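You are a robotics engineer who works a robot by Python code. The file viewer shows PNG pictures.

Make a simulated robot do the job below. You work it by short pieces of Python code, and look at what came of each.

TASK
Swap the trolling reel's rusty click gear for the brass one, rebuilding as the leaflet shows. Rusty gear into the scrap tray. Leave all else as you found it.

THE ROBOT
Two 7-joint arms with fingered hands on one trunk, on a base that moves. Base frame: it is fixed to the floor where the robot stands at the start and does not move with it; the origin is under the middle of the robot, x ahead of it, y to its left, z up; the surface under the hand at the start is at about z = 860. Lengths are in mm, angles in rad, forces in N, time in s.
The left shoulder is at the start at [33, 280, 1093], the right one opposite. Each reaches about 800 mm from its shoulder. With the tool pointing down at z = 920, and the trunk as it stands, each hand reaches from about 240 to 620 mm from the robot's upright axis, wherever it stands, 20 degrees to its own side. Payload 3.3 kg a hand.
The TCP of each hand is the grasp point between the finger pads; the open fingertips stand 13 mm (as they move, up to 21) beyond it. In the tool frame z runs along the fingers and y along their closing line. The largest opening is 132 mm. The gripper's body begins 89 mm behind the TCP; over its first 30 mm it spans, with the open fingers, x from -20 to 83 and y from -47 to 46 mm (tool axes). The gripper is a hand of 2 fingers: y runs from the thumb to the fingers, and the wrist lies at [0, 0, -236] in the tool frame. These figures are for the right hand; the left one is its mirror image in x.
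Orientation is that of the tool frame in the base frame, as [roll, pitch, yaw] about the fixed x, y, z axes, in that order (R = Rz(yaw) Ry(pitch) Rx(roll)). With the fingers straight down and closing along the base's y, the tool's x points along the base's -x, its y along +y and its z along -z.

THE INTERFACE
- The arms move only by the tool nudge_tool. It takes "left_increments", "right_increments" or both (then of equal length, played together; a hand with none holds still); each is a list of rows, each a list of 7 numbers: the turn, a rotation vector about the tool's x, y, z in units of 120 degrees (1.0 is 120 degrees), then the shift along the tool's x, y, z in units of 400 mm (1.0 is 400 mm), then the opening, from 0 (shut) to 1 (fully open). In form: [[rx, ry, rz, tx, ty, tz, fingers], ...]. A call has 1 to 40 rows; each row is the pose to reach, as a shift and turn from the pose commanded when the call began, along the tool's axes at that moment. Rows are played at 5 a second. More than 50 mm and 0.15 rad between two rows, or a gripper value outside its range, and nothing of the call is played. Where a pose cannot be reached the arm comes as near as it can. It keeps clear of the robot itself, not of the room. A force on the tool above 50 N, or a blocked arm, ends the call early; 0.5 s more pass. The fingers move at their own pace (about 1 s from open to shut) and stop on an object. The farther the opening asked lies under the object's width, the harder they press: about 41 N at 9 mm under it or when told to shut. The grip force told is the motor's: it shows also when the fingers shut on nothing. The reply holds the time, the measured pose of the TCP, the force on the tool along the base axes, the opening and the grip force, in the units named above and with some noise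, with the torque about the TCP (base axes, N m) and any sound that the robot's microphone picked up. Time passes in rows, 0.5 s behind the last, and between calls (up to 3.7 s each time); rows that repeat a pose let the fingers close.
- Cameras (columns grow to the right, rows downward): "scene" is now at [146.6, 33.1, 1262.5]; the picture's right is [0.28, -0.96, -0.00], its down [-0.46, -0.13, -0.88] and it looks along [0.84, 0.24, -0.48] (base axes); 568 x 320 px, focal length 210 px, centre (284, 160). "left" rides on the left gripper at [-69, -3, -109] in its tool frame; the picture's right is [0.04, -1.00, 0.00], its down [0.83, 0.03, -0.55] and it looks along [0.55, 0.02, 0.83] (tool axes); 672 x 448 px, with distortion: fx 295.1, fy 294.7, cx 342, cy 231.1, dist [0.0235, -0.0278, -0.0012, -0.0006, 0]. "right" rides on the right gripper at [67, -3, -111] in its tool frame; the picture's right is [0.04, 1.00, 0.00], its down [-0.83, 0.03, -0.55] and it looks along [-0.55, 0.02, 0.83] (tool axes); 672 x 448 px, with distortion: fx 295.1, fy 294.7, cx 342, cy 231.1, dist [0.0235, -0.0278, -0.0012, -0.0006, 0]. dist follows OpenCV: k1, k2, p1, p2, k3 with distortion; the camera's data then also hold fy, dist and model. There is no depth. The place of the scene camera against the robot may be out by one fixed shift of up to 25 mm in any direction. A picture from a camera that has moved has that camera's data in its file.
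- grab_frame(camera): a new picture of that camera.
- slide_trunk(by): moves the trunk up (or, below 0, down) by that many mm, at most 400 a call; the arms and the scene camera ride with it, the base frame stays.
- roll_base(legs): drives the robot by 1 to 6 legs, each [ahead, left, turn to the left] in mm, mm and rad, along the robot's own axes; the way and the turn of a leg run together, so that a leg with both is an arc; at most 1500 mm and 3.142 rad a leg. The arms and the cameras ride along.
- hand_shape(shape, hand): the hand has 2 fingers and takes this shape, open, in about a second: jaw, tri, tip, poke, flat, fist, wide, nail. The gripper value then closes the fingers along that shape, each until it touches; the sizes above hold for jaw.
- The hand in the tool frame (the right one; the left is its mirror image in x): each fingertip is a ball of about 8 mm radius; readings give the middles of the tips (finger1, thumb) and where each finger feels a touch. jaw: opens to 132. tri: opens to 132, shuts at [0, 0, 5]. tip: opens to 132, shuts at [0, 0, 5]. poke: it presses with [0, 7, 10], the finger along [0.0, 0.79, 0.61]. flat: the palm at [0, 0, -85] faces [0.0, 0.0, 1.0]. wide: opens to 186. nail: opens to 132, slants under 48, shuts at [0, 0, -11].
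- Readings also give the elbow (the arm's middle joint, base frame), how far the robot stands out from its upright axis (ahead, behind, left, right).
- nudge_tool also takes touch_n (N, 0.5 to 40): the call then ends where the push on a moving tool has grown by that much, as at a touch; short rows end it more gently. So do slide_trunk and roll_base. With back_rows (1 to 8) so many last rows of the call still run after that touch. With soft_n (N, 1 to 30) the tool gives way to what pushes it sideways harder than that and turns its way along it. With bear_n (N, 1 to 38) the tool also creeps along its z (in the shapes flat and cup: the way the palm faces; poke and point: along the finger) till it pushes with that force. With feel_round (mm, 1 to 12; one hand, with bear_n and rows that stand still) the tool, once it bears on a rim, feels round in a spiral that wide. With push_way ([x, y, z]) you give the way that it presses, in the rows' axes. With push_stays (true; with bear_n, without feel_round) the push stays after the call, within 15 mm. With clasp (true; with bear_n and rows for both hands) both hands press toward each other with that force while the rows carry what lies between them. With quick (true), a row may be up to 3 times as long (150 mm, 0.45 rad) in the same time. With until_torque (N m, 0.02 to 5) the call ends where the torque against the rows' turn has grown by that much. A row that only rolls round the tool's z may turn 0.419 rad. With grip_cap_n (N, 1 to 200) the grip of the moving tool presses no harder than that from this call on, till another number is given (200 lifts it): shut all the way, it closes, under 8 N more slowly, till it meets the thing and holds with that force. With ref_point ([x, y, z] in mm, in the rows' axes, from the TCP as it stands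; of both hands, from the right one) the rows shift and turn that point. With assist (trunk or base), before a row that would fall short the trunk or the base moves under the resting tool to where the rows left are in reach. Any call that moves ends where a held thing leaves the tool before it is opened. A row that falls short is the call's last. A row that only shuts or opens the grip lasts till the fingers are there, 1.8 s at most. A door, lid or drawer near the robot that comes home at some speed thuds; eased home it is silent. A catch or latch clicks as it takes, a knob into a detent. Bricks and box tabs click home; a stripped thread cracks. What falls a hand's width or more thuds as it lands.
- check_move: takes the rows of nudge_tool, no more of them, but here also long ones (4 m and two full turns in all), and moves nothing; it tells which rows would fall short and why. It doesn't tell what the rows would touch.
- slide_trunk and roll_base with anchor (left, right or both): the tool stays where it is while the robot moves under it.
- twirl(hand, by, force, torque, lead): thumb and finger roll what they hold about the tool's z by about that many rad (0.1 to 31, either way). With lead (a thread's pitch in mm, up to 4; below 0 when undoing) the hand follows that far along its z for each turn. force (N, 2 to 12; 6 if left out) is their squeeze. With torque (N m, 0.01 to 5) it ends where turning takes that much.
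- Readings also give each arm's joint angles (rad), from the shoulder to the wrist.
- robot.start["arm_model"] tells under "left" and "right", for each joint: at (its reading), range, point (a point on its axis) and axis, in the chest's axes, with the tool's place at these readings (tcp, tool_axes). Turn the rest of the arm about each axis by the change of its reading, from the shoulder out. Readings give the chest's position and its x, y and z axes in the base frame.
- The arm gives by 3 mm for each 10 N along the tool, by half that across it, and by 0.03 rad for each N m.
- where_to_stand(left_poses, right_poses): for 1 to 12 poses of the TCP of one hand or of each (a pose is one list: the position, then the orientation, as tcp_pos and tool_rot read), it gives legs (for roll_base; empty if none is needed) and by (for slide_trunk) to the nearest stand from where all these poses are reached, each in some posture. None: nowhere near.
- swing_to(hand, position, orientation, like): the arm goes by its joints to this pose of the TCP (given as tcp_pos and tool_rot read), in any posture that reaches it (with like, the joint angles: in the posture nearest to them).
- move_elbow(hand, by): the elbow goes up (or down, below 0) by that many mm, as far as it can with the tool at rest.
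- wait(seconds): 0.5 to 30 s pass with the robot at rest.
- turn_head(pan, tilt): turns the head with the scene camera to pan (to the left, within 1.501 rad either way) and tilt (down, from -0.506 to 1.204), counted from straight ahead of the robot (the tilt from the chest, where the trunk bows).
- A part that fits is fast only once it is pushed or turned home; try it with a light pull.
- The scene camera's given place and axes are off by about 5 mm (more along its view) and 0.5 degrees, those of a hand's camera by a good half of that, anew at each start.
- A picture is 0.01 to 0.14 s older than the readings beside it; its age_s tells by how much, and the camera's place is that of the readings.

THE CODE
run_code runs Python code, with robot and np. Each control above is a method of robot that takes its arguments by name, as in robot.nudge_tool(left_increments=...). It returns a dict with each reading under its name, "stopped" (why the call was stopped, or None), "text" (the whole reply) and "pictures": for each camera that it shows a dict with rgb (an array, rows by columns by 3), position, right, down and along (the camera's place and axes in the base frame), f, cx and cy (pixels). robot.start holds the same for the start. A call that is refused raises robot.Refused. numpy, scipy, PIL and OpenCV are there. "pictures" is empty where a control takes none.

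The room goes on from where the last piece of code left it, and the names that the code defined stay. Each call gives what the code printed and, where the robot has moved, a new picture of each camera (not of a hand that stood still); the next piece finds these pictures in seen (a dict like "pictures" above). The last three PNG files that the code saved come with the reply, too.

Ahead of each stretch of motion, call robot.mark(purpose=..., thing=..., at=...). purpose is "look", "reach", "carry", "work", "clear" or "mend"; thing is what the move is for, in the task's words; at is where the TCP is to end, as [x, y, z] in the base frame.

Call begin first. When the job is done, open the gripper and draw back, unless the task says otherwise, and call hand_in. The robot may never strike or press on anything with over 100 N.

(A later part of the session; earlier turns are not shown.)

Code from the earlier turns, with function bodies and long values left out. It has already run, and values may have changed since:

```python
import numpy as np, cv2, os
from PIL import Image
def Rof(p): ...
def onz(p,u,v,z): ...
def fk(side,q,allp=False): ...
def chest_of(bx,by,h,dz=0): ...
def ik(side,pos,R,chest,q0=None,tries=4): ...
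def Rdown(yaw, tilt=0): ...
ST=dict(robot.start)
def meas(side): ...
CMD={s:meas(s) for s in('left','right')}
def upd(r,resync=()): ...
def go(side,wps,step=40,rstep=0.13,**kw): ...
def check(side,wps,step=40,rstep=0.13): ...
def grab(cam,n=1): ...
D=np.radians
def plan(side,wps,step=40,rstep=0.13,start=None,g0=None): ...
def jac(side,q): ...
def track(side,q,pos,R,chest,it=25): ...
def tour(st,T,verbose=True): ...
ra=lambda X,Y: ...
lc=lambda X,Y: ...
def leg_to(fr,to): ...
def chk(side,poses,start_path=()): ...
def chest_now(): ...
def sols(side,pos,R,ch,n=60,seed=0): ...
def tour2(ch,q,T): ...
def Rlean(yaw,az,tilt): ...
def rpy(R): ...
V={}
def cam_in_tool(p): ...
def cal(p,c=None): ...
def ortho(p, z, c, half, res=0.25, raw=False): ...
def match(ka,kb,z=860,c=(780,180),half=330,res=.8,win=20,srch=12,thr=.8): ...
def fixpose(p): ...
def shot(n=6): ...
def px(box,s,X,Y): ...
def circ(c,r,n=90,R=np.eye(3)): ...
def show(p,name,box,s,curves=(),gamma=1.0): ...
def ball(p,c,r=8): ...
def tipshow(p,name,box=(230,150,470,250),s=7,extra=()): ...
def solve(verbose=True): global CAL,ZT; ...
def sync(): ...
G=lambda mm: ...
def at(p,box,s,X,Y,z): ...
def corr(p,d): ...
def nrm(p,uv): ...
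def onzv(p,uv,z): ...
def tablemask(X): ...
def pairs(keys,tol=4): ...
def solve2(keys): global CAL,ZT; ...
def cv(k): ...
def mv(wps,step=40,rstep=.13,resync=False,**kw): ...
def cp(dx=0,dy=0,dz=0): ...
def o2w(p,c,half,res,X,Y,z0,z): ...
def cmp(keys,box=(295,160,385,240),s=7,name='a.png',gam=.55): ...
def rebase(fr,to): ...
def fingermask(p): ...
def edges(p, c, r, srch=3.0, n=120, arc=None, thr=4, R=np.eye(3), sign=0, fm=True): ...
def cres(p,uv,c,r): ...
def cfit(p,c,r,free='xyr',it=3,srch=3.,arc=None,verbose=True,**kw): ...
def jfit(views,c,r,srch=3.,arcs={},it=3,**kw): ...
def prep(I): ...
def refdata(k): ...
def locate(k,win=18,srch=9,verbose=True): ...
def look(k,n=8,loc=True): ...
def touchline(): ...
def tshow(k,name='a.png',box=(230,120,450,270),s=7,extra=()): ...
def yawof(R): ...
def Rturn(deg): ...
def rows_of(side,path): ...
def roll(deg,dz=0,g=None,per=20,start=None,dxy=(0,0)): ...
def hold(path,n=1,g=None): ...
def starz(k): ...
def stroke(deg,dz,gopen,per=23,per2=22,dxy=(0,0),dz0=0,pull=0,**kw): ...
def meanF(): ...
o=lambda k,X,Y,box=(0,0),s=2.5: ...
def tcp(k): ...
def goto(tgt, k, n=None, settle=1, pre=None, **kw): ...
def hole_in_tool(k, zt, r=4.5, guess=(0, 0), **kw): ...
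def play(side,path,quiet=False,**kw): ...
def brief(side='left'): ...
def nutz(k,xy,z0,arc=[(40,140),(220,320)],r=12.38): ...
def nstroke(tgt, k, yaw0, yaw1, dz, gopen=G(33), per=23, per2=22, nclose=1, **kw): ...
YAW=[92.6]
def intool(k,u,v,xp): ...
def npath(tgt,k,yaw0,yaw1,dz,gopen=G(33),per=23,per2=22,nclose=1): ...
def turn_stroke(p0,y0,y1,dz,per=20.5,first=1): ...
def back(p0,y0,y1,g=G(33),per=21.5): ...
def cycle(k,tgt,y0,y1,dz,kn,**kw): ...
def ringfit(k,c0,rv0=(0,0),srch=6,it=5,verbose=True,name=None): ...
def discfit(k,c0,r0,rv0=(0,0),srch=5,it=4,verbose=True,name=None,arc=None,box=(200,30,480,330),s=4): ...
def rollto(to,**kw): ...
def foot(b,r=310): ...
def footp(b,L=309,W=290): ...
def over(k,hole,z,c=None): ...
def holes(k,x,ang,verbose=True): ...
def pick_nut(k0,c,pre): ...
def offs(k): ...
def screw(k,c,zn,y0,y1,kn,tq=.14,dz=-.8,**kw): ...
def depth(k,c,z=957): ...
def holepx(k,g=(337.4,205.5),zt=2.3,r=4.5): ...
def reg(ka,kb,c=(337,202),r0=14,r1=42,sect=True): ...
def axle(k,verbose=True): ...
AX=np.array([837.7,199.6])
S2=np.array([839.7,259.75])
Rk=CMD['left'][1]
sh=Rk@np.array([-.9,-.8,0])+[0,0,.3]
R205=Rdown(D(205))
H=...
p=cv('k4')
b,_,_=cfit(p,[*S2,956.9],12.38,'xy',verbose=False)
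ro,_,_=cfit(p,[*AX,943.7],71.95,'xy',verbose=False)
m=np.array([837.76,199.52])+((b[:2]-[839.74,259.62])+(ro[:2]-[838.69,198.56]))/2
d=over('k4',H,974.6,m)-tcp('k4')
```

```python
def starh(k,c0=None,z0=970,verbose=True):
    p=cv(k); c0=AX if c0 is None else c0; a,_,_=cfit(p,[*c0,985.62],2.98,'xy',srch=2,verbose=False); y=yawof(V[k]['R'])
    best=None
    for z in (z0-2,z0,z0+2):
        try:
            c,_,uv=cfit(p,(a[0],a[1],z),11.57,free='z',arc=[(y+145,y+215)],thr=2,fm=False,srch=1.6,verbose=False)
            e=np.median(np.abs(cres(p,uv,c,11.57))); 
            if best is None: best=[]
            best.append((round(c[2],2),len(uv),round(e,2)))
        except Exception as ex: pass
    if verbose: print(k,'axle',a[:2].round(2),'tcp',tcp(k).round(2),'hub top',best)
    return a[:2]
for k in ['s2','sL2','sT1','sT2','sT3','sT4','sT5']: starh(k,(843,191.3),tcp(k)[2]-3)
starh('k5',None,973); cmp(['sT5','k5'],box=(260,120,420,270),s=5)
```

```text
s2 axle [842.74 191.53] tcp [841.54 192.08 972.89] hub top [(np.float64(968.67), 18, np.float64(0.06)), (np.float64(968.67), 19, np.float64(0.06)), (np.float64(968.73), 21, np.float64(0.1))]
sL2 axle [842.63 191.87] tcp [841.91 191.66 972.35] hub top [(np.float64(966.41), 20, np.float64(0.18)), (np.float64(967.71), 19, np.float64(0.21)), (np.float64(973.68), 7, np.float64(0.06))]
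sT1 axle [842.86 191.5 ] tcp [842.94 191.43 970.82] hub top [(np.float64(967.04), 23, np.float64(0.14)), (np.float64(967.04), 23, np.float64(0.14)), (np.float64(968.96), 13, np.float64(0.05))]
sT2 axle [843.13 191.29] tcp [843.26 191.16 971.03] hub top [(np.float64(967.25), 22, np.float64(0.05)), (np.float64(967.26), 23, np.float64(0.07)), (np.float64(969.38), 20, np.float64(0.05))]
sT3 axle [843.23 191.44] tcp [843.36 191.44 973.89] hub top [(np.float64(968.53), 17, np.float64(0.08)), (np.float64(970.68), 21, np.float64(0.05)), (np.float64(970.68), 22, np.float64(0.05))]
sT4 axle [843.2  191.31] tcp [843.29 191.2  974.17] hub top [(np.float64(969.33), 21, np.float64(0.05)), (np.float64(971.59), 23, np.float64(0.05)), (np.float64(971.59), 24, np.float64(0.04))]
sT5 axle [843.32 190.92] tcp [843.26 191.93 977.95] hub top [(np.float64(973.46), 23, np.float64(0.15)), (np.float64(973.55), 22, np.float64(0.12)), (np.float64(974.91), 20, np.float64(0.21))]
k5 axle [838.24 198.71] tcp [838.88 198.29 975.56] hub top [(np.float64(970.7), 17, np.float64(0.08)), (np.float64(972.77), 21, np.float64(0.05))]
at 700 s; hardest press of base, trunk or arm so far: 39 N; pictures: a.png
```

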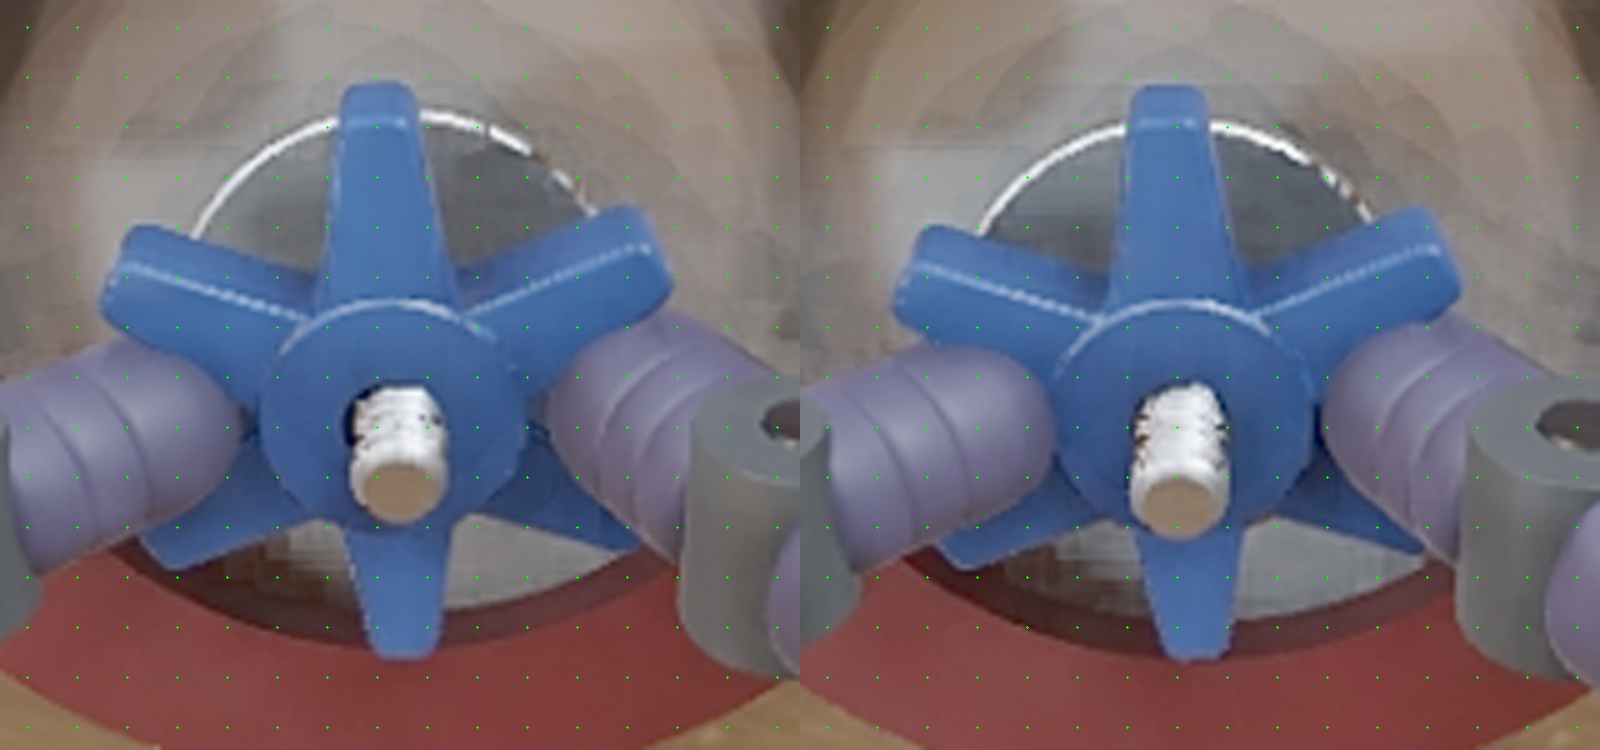

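```python
robot.mark(purpose='work',thing='blue star',at=[*AX,971])
a=np.array([838.24,198.71]); pc=cp(*(np.r_[a,974.9]-tcp('k5'))); print(pc)
Hh=np.array([.25,.35,0]); y0,y1=205,-95; m_=15
path=[(pc-Rdown(D(y0+(y1-y0)*i/m_))@Hh+[0,0,-1.15*i/m_],Rdown(D(y0+(y1-y0)*i/m_)),0) for i in range(0,m_+1)]
t=robot.check_move(left_increments=rows_of('left',path))['text']; print(t)
if 'every row is in reach' in t:
    r=play('left',hold(path,1),until_torque=.15); touchline(); YAW[0]=y1
    look('k6',6); a=starh('k6',None,972); axle('k6'); cmp(['k5','k6'],box=(260,120,420,270),s=5)
```

```text
[838.672 199.529 973.682]
every row is in reach
left fingertips at the last pose, as now bent (base frame): [[819.0, 201.0, 968.0], [858.0, 198.0, 969.0]]
t 703.3 pos [837.  200.1 974.6] yaw -95.5 F [1.4, -2.2, 2.7] M [-0.06, 0.01, 0.04] w 26.6 gf 8.0 q [-0.78  2.4   0.4   2.05 -0.83  0.24 -2.42] 
['left_touch: [[-0.8, 15.8, 6.8], [-0.3, -18.3, 3.3]]']
loc k6 n 77 tcp [838.13 199.59 973.54] yaw 264.42 lean [-3.5  0.5] d [-0.2  0.  -0.3 -0.8  3.2  0. ] sd [0.29 0.19 0.25] res 0.14
k6 axle [838.49 199.35] tcp [838.13 199.59 973.54] hub top [(np.float64(969.94), 17, np.float64(0.08)), (np.float64(971.98), 18, np.float64(0.05)), (np.float64(971.98), 18, np.float64(0.05))]
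nuts [836.38 139.16] [840.32 258.9 ] mid [838.35 199.03] ring [839.01 198.35] [839.13 198.  ] line 88.1
at 703 s; hardest press of base, trunk or arm so far: 39 N; pictures: scene, left, a.png
```

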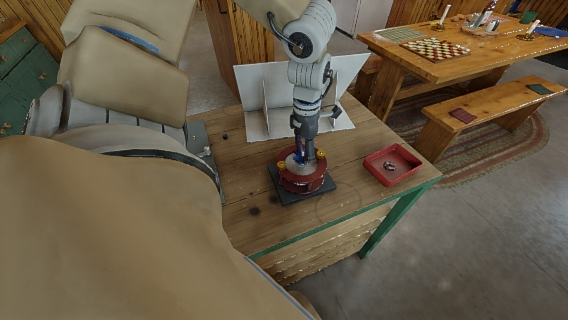

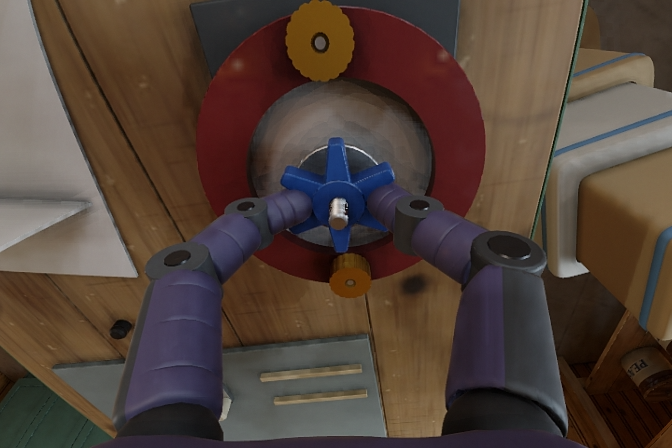

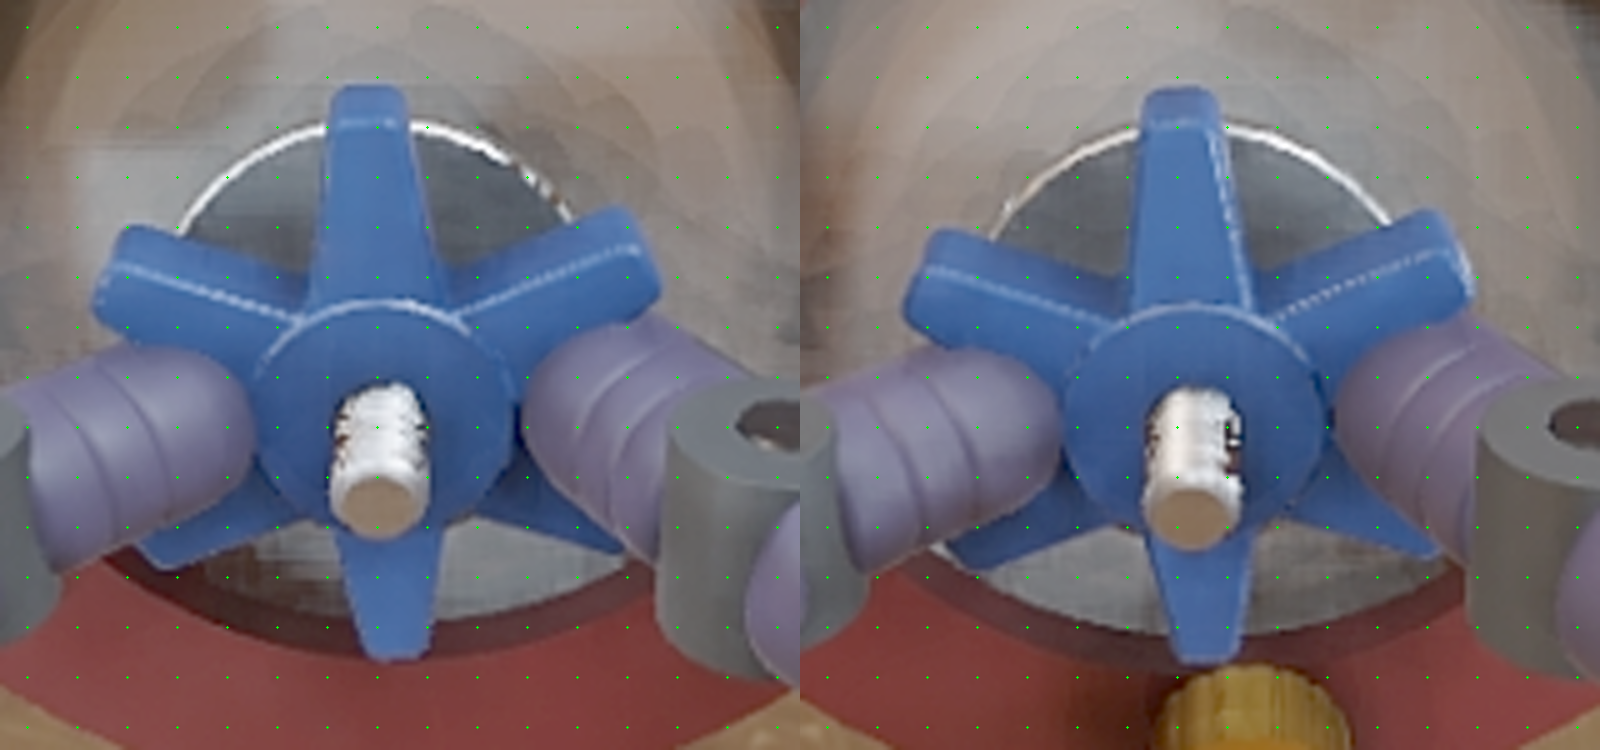

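```python
def starcycle(k,a,zh,y0,y1,kn,per=20.5,tq=.15,cap=9):
    dz=-1.25*abs(y1-y0)/360; p0=cp(*(np.r_[a,zh+2.2]-tcp(k)))
    play('left',back(p0,YAW[0],y0,g=G(62)),quiet=True,grip_cap_n=cap); YAW[0]=y0
    print('back w',ST['left_gripper_width'],'F',ST['left_wrist_force'],ST['stopped'])
    if ST['stopped'] or ST['left_gripper_width']<56: return False
    look(kn+'b',3); a2=starh(kn+'b',a,zh); d=np.r_[a2,zh+2.2]-tcp(kn+'b'); print('d',d)
    if np.abs(d).max()>2.5: return False
    p0=cp(*(d*.5))
    r=play('left',hold(turn_stroke(p0,y0,y1,dz,per=per),1),until_torque=tq); touchline(); YAW[0]=yawof(CMD['left'][1]) if r['stopped'] else y1
    if r.get('heard'): print('HEARD',r['heard'])
    look(kn,5); return starh(kn,a,zh+dz)
a=starcycle('k6',[838.35,199.1],971.9,205,-95,'k7'); cmp(['k7b','k7'],box=(240,110,440,280),s=4)
```

```text
back w 62.5 F [-0.1, -0.7, -1.0] None
loc k7b n 108 tcp [838.89 197.96 974.74] yaw 204.92 lean [ 2.1 -0.6] d [ 0.7 -1.2 -0.7  2.6  0.9 -0.5] sd [0.13 0.24 0.09] res 0.15
k7b axle [838.22 198.59] tcp [838.89 197.96 974.74] hub top [(np.float64(969.56), 23, np.float64(0.08)), (np.float64(971.69), 17, np.float64(0.06)), (np.float64(971.69), 17, np.float64(0.06))]
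d [-0.677  0.631 -0.636]
t 713.0 pos [839.  199.  972.1] yaw -95.6 F [1.6, -0.4, 1.0] M [0.01, -0.03, 0.04] w 28.2 gf 9.6 q [-0.79  2.37  0.45  2.05 -0.88  0.24 -2.43] 
['left_touch: [[-1.0, 16.3, 4.0], [0.2, -17.4, 4.1]]']
loc k7 n 79 tcp [838.79 199.29 972.16] yaw 264.46 lean [-0.7 -2. ] d [ 0.2  0.2 -0.7  1.7  2.7  0.9] sd [0.3  0.2  0.28] res 0.15
k7 axle [838.52 199.54] tcp [838.79 199.29 972.16] hub top [(np.float64(968.9), 18, np.float64(0.05)), (np.float64(971.01), 22, np.float64(0.04)), (np.float64(971.02), 22, np.float64(0.04))]
at 713 s; hardest press of base, trunk or arm so far: 39 N; pictures: scene, a.png
```

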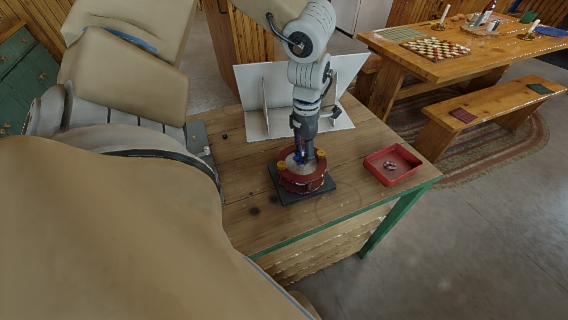

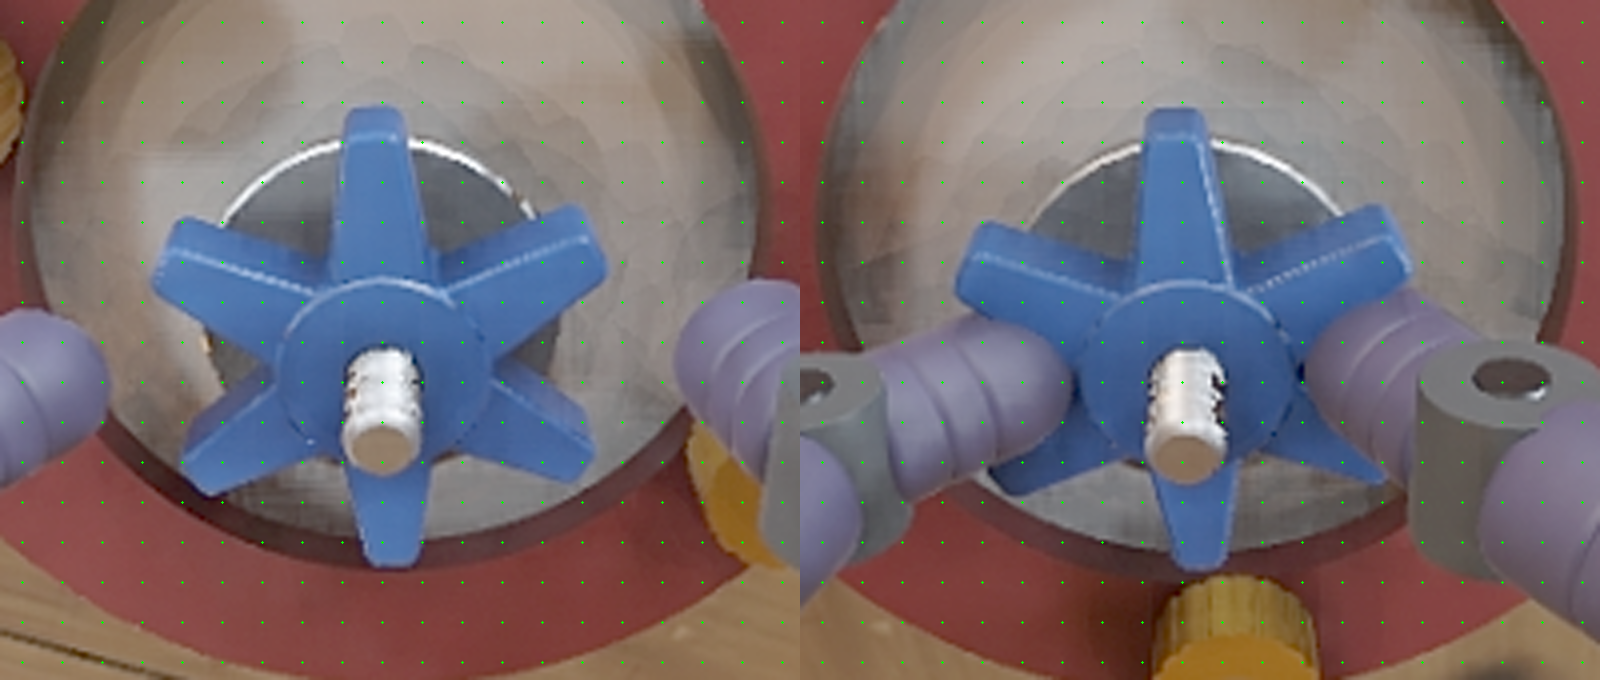

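```python
a=starcycle('k7',[838.4,199.2],970.9,205,-95,'k8'); cmp(['k8b','k8'],box=(240,110,440,280),s=4)
```

```text
back w 62.9 F [-0.2, 0.3, 0.7] None
loc k8b n 103 tcp [837.28 198.86 972.99] yaw 204.68 lean [-2.6  0.8] d [ 0.5  0.3  0.9  2.3  2.1 -2.5] sd [0.13 0.24 0.09] res 0.14
k8b axle [838.14 198.66] tcp [837.28 198.86 972.99] hub top [(np.float64(968.59), 19, np.float64(0.07)), (np.float64(970.6), 21, np.float64(0.05)), (np.float64(970.62), 19, np.float64(0.04))]
d [ 0.858 -0.203  0.11 ]
t 722.7 pos [839.2 198.8 972. ] yaw -95.2 F [-1.3, -0.3, 0.1] M [0.02, 0.01, 0.0] w 28.8 gf 4.0 q [-0.77  2.4   0.4   2.06 -0.83  0.24 -2.41] 
['left_touch: [[0.0, 17.8, 4.8], [-0.4, -18.2, 3.8]]']
loc k8 n 79 tcp [838.52 199.2  971.52] yaw 264.83 lean [-1.4  1.8] d [-0.2  2.  -0.7  0.3  2.6 -1.5] sd [0.27 0.18 0.25] res 0.16
k8 axle [838.49 199.43] tcp [838.52 199.2  971.52] hub top [(np.float64(967.74), 20, np.float64(0.08)), (np.float64(969.89), 18, np.float64(0.07)), (np.float64(969.89), 18, np.float64(0.07))]
at 723 s; hardest press of base, trunk or arm so far: 39 N; pictures: scene, a.png
```

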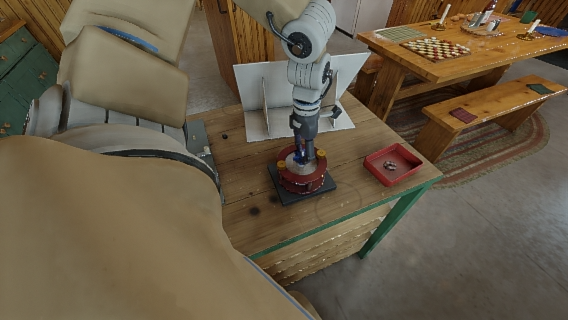

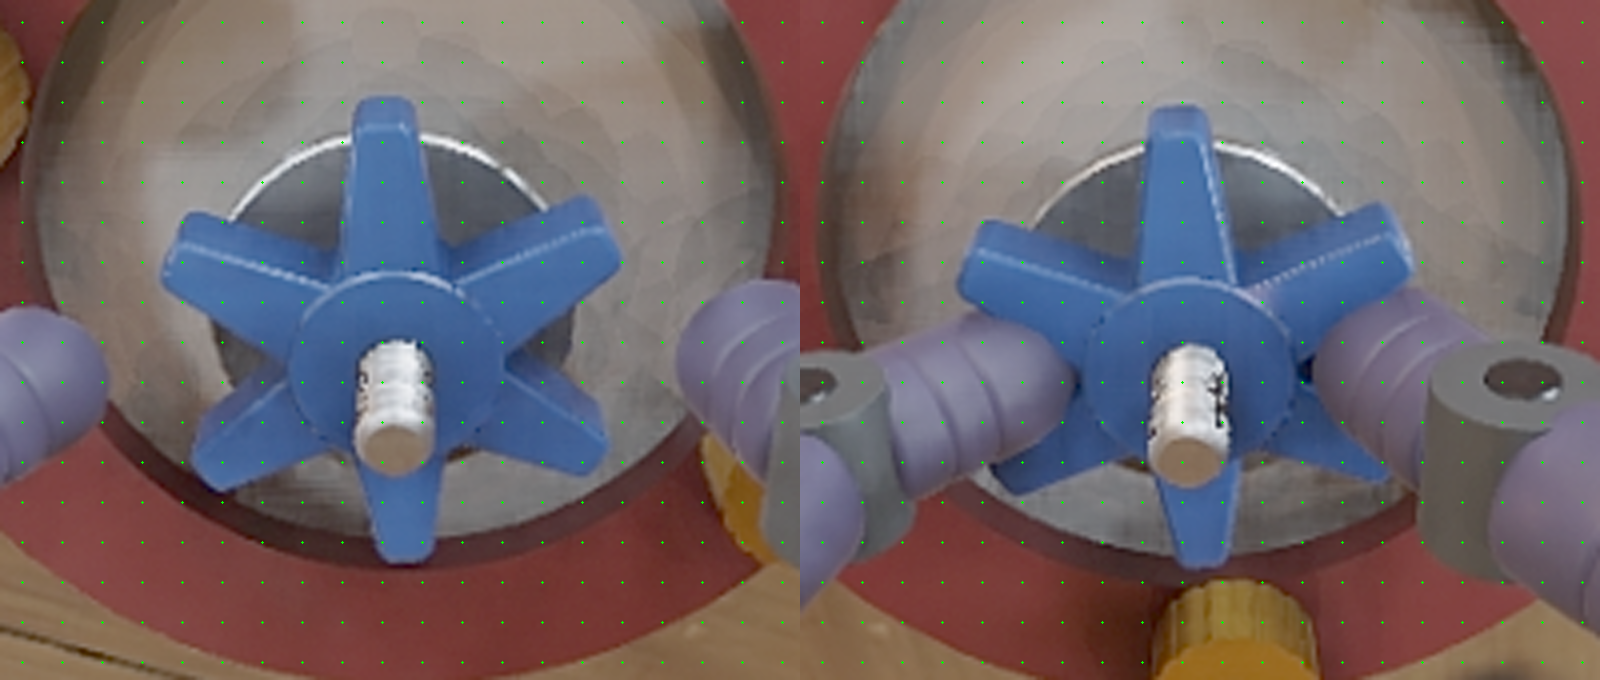

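```python
a=starcycle('k8',[838.35,199.1],969.9,205,-95,'k9',per=10,tq=.17,cap=14); print(YAW); cmp(['k9b','k9'],box=(240,110,440,280),s=4)
```

```text
back w 62.9 F [-0.2, -0.6, 0.5] None
loc k9b n 103 tcp [837.35 198.26 973.01] yaw 204.71 lean [-4.9  2.6] d [-0.9  0.2  0.6  3.9  1.5 -2.6] sd [0.13 0.24 0.09] res 0.14
k9b axle [838.24 198.71] tcp [837.35 198.26 973.01] hub top [(np.float64(967.46), 20, np.float64(0.05)), (np.float64(969.61), 21, np.float64(0.05))]
d [ 0.89   0.452 -0.907]
t 733.6 pos [837.8 199.  971.8] yaw 39.5 F [-1.9, -1.3, 0.4] M [0.01, 0.0, -0.06] w 25.5 gf 14.1 q [-0.79  2.37  0.45  2.06 -0.88  0.23 -0.07] STOP stopped in row 18 (left hand): the torque grew by the amount asked; the commanded pose is now the measured one
['left_touch: [[1.1, 17.0, 5.0], [0.3, -17.2, 5.1]]']
loc k9 n 62 tcp [837.74 199.18 971.85] yaw 39.51 lean [-1.5 -0.5] d [-0.3  0.7  0.2  0.7  0.6 -0.1] sd [0.19 0.19 0.17] res 0.20
k9 axle [838.18 199.21] tcp [837.74 199.18 971.85] hub top [(np.float64(968.48), 24, np.float64(0.06)), (np.float64(968.48), 24, np.float64(0.06))]
[np.float64(39.5340878640268)]
at 734 s; hardest press of base, trunk or arm so far: 39 N; pictures: scene, left, a.png
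```

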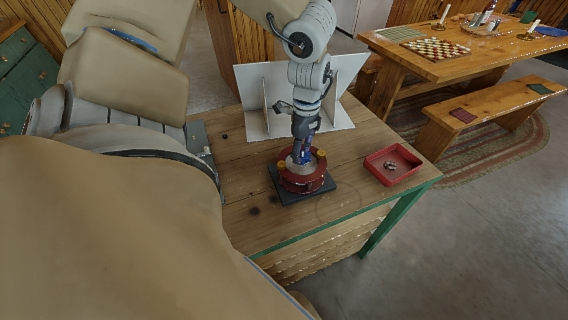

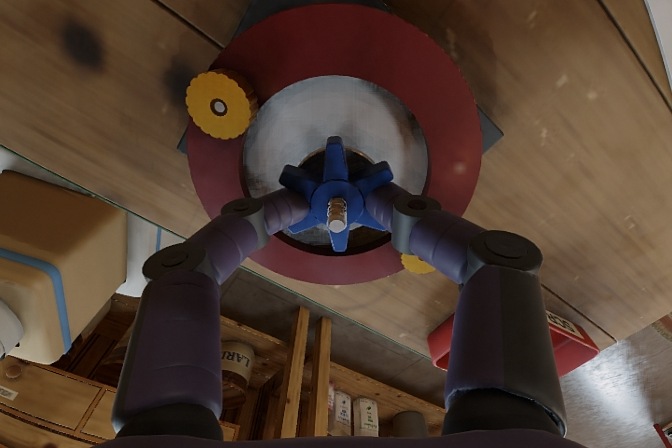

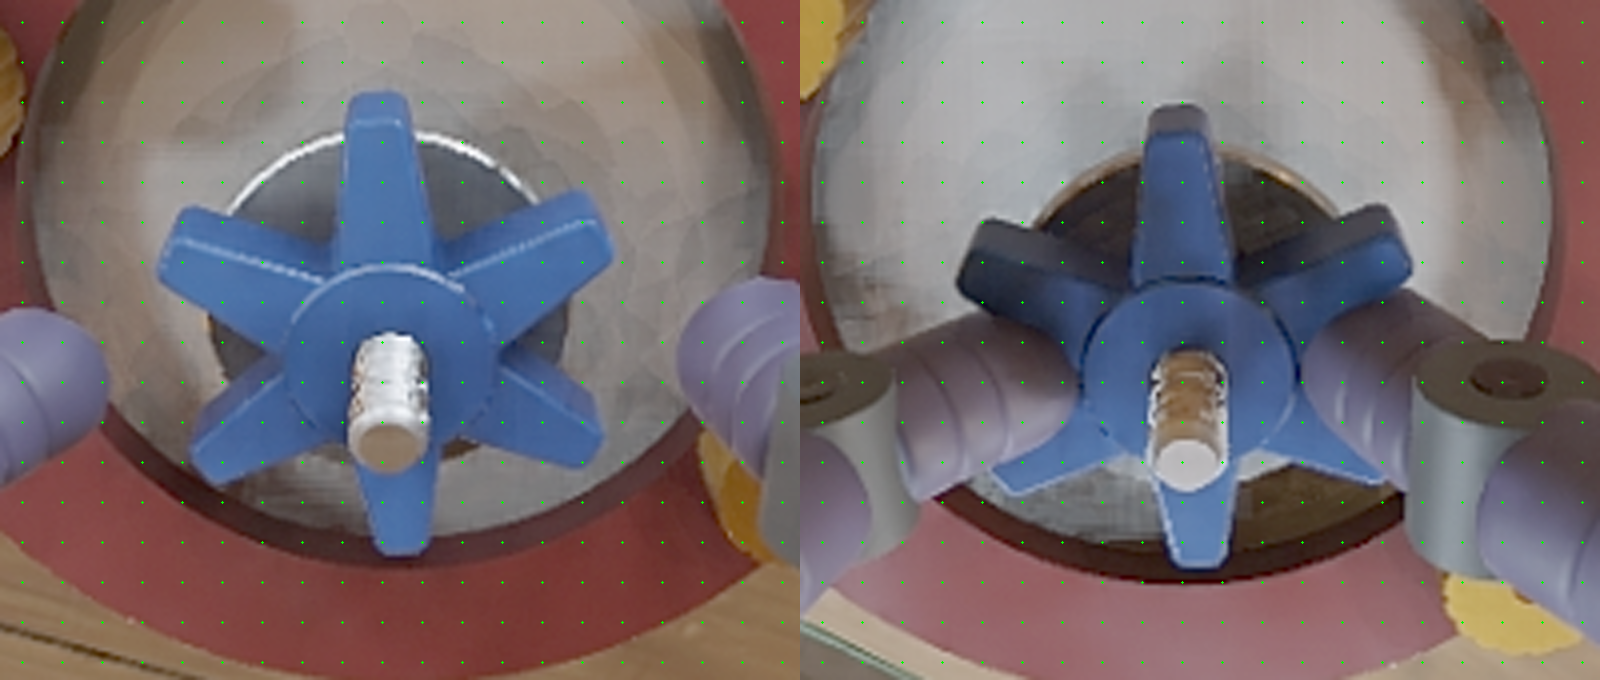

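```python
y0=YAW[0]
r=play('left',hold(turn_stroke(cp(.2,0,0),y0,y0-60,-.2,per=4,first=0),1),until_torque=.25); touchline(); print(r.get('heard'))
YAW[0]=yawof(CMD['left'][1]); look('k10',6); starh('k10',a,968.5); axle('k10'); cmp(['k9','k10'],box=(240,110,440,280),s=4)
```

```text
t 736.2 pos [837.8 199.  971.8] yaw 19.7 F [-1.7, -0.6, -0.4] M [-0.01, 0.01, 0.03] w 25.8 gf 14.1 q [-0.78  2.39  0.41  2.06 -0.84  0.24 -0.41] STOP stopped in row 6 (left hand): the torque grew by the amount asked; the commanded pose is now the measured one
['left_touch: [[0.0, 17.4, 4.9], [1.3, -17.2, 5.3]]']
None
loc k10 n 56 tcp [837.8  199.61 971.61] yaw 19.78 lean [ 1.4 -0.9] d [-1.2 -0.6 -0.1 -1.5 -0.6 -1.4] sd [0.19 0.23 0.09] res 0.17
k10 axle [838.03 199.54] tcp [837.8  199.61 971.61] hub top [(np.float64(966.31), 18, np.float64(0.1)), (np.float64(968.45), 22, np.float64(0.1)), (np.float64(968.45), 22, np.float64(0.1))]
nuts [836.28 139.36] [840.1 259.5] mid [838.19 199.43] ring [838.95 198.53] [839.18 198.53] line 88.2
at 736 s; hardest press of base, trunk or arm so far: 39 N; pictures: scene, left, a.png
```

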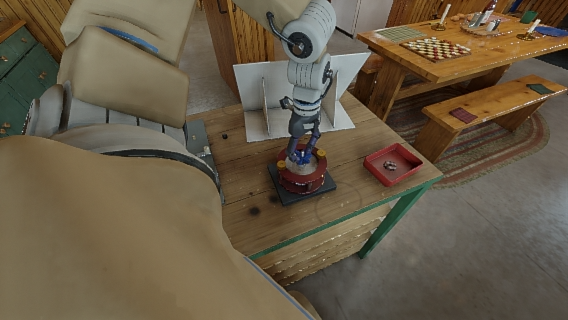

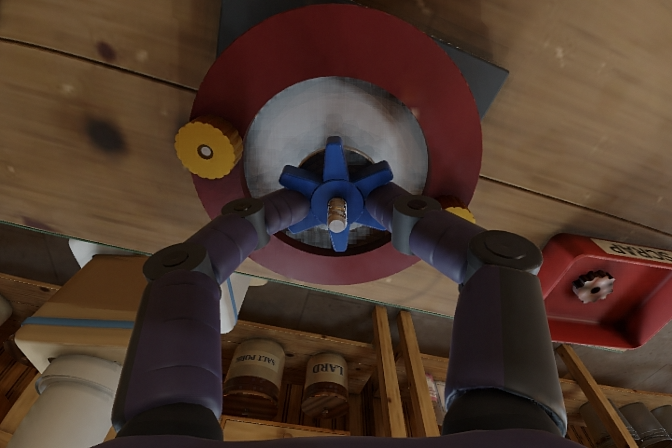

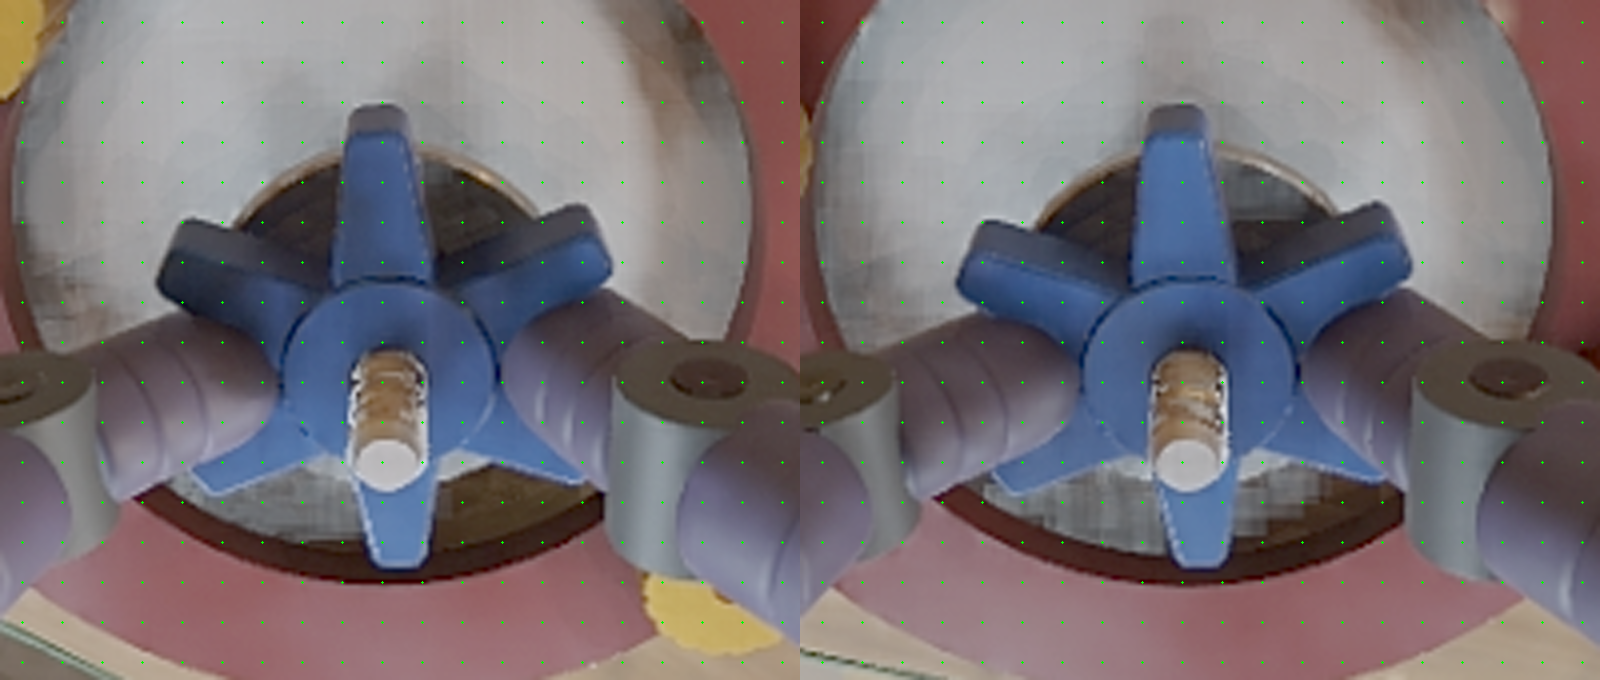

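```python
AX=np.array([838.15,199.3]); S1=np.array([836.25,139.2]); S2=np.array([840.1,259.3])
R1=Rdown(D(1.2))
wps=[dict(g=G(48),n=1),dict(p=cp(0,0,34),n=2),dict(p=[828,170,1015],g=G(60)),dict(p=[795,80,1008],g=G(85),R=Rdown(D(12))),dict(p=[690,-45,965],R=Rdown(D(4)),g=G(112)),dict(p=[640,-88,935],R=R1),dict(p=[629.5,-95.5,916],step=20)]
t=check('left',wps,rstep=.146)
for k in ['h0','h1','h2','hG','hL','hM','hD','hU']: print(k,tcp(k).round(2),round(yawof(V[k]['R']),1))
if 'every row is in reach' in t:
    robot.mark(purpose='reach',thing='handle',at=[627,-95,891])
    mv(wps+[dict(n=1)],rstep=.146,grip_cap_n=6)
    p=look('j0',8,loc=False)
    Image.fromarray(np.vstack([np.hstack([show(V[k],None,(170,120,510,290),2,[],.7) for k in ks]) for ks in (['hG','hL'],['hD','j0'])])).save('a.png')
```

```text
every row is in reach
left fingertips at the last pose, as now bent (base frame): [[629.0, -114.0, 911.0], [628.0, -73.0, 911.0]]
h0 [ 789.76   70.07 1035.42] 89.8
h1 [ 843.17  193.52 1027.15] -178.5
h2 [842.11 191.53 990.1 ] -178.7
hG [842.77 191.81 991.56] -178.8
hL [ 843.87  191.88 1021.9 ] -178.7
hM [627.81 -93.99 894.86] -178.6
hD [627.04 -94.13 890.62] -178.7
hU [625.59 -95.7  927.79] -178.7
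t 740.8 pos [627.8 -92.5 915.3] yaw 0.8 F [0.0, 1.4, 0.0] M [0.0, -0.01, -0.02] w 112.2 gf 0.0 q [ 0.45  2.02 -1.32  1.74 -0.69  0.27 -1.89] 
   cam-tcp [628.09 -93.6  914.5 ] yaw 0.78 lean [-4.8  3.6] cmd [629.5 -95.5 916. ] tips [[0.4, 63.0, 6.3], [0.3, -64.0, 5.0]]
at 741 s; hardest press of base, trunk or arm so far: 39 N; pictures: scene, left, a.png
```

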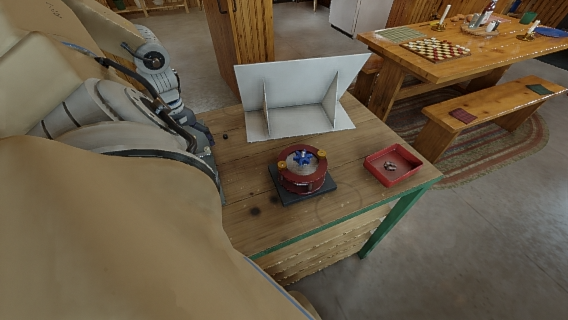

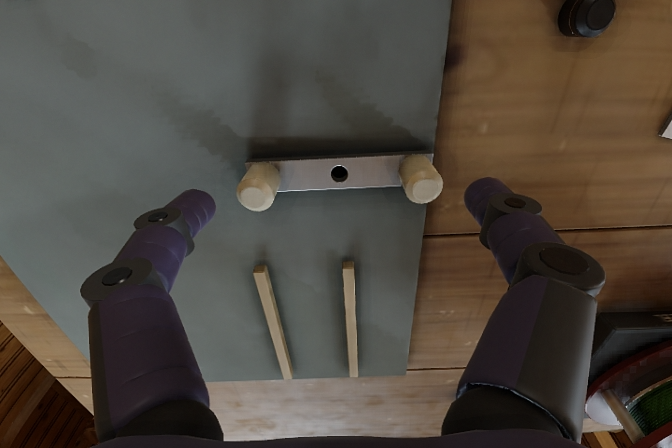

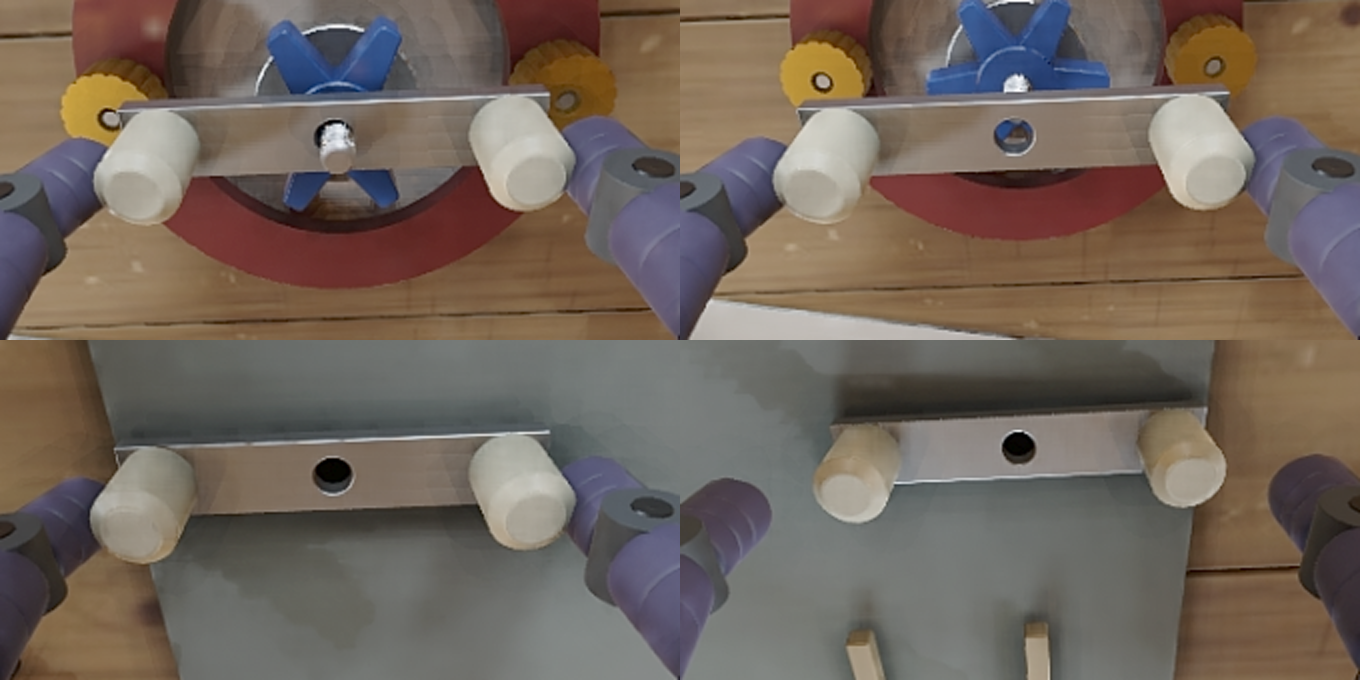

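```python
p=cv('j0'); c0=onz(p,339.3,173.5,872.5); h,rh,_=cfit(p,c0,4.7,'xyr',fm=False)
ks=[]
for uv in [(254,197),(427,190)]:
    k_,rk,_=cfit(p,onz(p,*uv,896),6,'xyr',fm=False,thr=1.5,srch=2.5); ks.append(k_)
print('knob mid',(ks[0]+ks[1])/2,'dist',np.linalg.norm(ks[0]-ks[1]),'dir',np.degrees(np.arctan2(*(ks[1]-ks[0])[1::-1])))
for k in ['hG','hL','hD']: print(k,hole_in_tool(k,18.1,4.7))
q=cv('hD'); ks2=[cfit(q,onz(q,*uv,896),6,'xyr',fm=False,thr=1.5,srch=2.5)[0] for uv in [(236,217),(436,209)]]; print((ks2[0]+ks2[1])/2,np.linalg.norm(ks2[0]-ks2[1]),np.degrees(np.arctan2(*(ks2[1]-ks2[0])[1::-1])),cfit(q,onz(q,336.5,188,872.5),4.7,'xyr',fm=False)[0])
show(p,'a.png',(220,130,460,230),6,[(circ(h,rh,30),(0,255,0))]+[(circ(k_,rk,30),(0,255,0)) for k_ in ks],gamma=.8)
```

```text
fit {'x': 630.15, 'y': -93.04, 'z': 872.5, 'r': 4.69} n 120 mad 0.06
fit {'x': 631.29, 'y': -135.08, 'z': 896.0, 'r': 5.74} n 97 mad 0.08
fit {'x': 630.52, 'y': -51.14, 'z': 896.0, 'r': 6.34} n 96 mad 0.16
knob mid [630.906 -93.112 896.   ] dist 83.94099539026631 dir 90.52306395241605
hG (array([-0.494,  0.027, 18.1  ]), np.float64(3.4592803261449863))
hL (array([-0.932,  0.604, 18.1  ]), np.float64(4.657185886550389))
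hD (array([-1.039,  0.823, 18.1  ]), np.float64(4.632560633735665))
fit {'x': 625.98, 'y': -51.8, 'z': 896.0, 'r': 6.21} n 101 mad 0.14
fit {'x': 628.23, 'y': -135.33, 'z': 896.0, 'r': 6.02} n 103 mad 0.13
fit {'x': 628.08, 'y': -93.38, 'z': 872.5, 'r': 4.63} n 120 mad 0.07
[627.104 -93.567 896.   ] 83.55651697905624 -88.45426969800468 [628.079 -93.382 872.5  ]
at 741 s; hardest press of base, trunk or arm so far: 39 N; pictures: a.png
```

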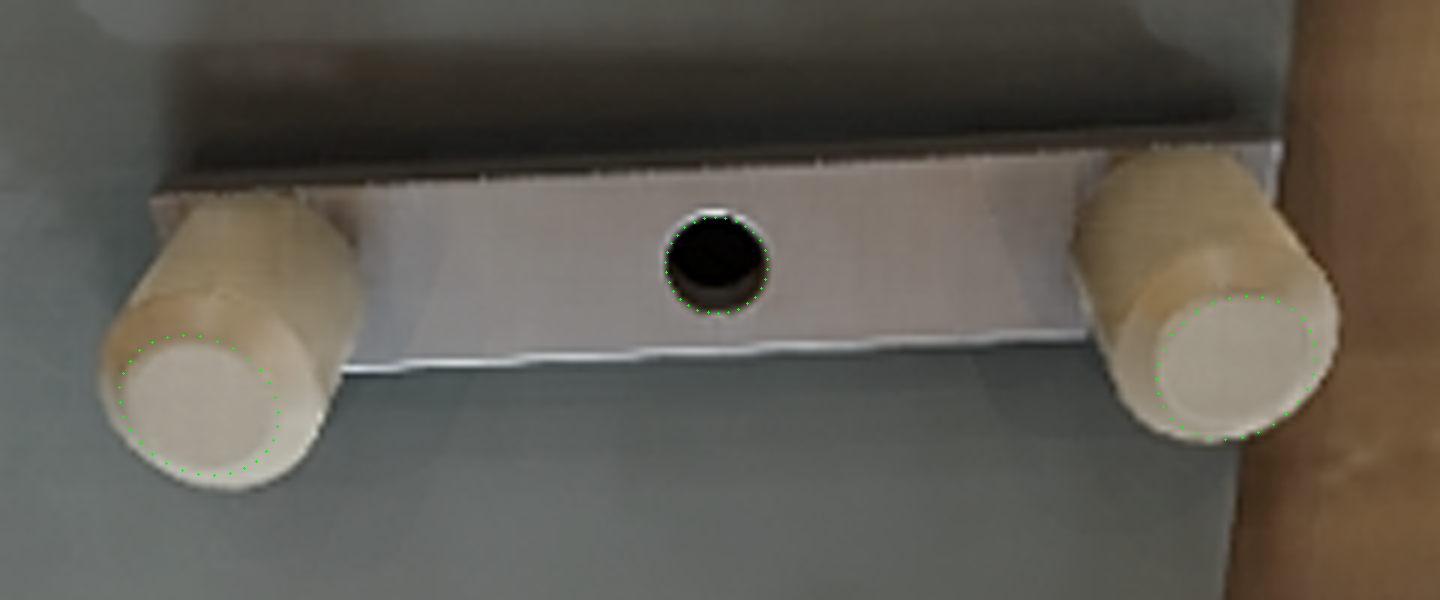

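```python
d=np.array([630.1,-93.05,890.9])-tcp('j0'); print(d)
mv([dict(p=cp(d[0],d[1],d[2]+4),n=2),dict(p=cp(*d),g=G(108),n=1),dict(n=1)],touch_n=3)
p=look('j1',6,loc=False); print(hole_in_tool('j1',18.3,4.7))
t=tcp('j1'); ks=[cfit(p,onz(p,*uv,t[2]+5.2),6,'xyr',fm=False,thr=1.5,srch=2.5)[0] for uv in [(238,217),(438,209)]]; print((ks[0]+ks[1])/2-t,np.linalg.norm(ks[0]-ks[1]))
Image.fromarray(np.vstack([show(V[k],None,(170,140,510,250),4,[],.7) for k in ['hL','j1']])).save('a.png')
```

```text
[  2.013   0.55  -23.598]
t 742.4 pos [630.2 -92.9 893.3] yaw 0.8 F [-0.5, 0.0, 1.4] M [-0.02, 0.01, -0.05] w 108.6 gf 0.1 q [ 0.44  1.97 -1.35  1.72 -0.64  0.24 -1.88] 
   cam-tcp [631.29 -93.06 892.8 ] yaw 0.86 lean [-4.8  2.3] cmd [631.51 -94.95 892.4 ] tips [[0.0, 62.5, 6.4], [0.1, -62.2, 4.8]]
(array([-0.345,  0.943, 18.3  ]), np.float64(4.688781258689879))
fit {'x': 632.76, 'y': -135.27, 'z': 898.0, 'r': 6.2} n 99 mad 0.13
fit {'x': 630.98, 'y': -52.45, 'z': 898.0, 'r': 6.18} n 97 mad 0.15
[ 0.579 -0.798  5.2  ] 82.84130964491399
at 742 s; hardest press of base, trunk or arm so far: 39 N; pictures: scene, left, a.png
```

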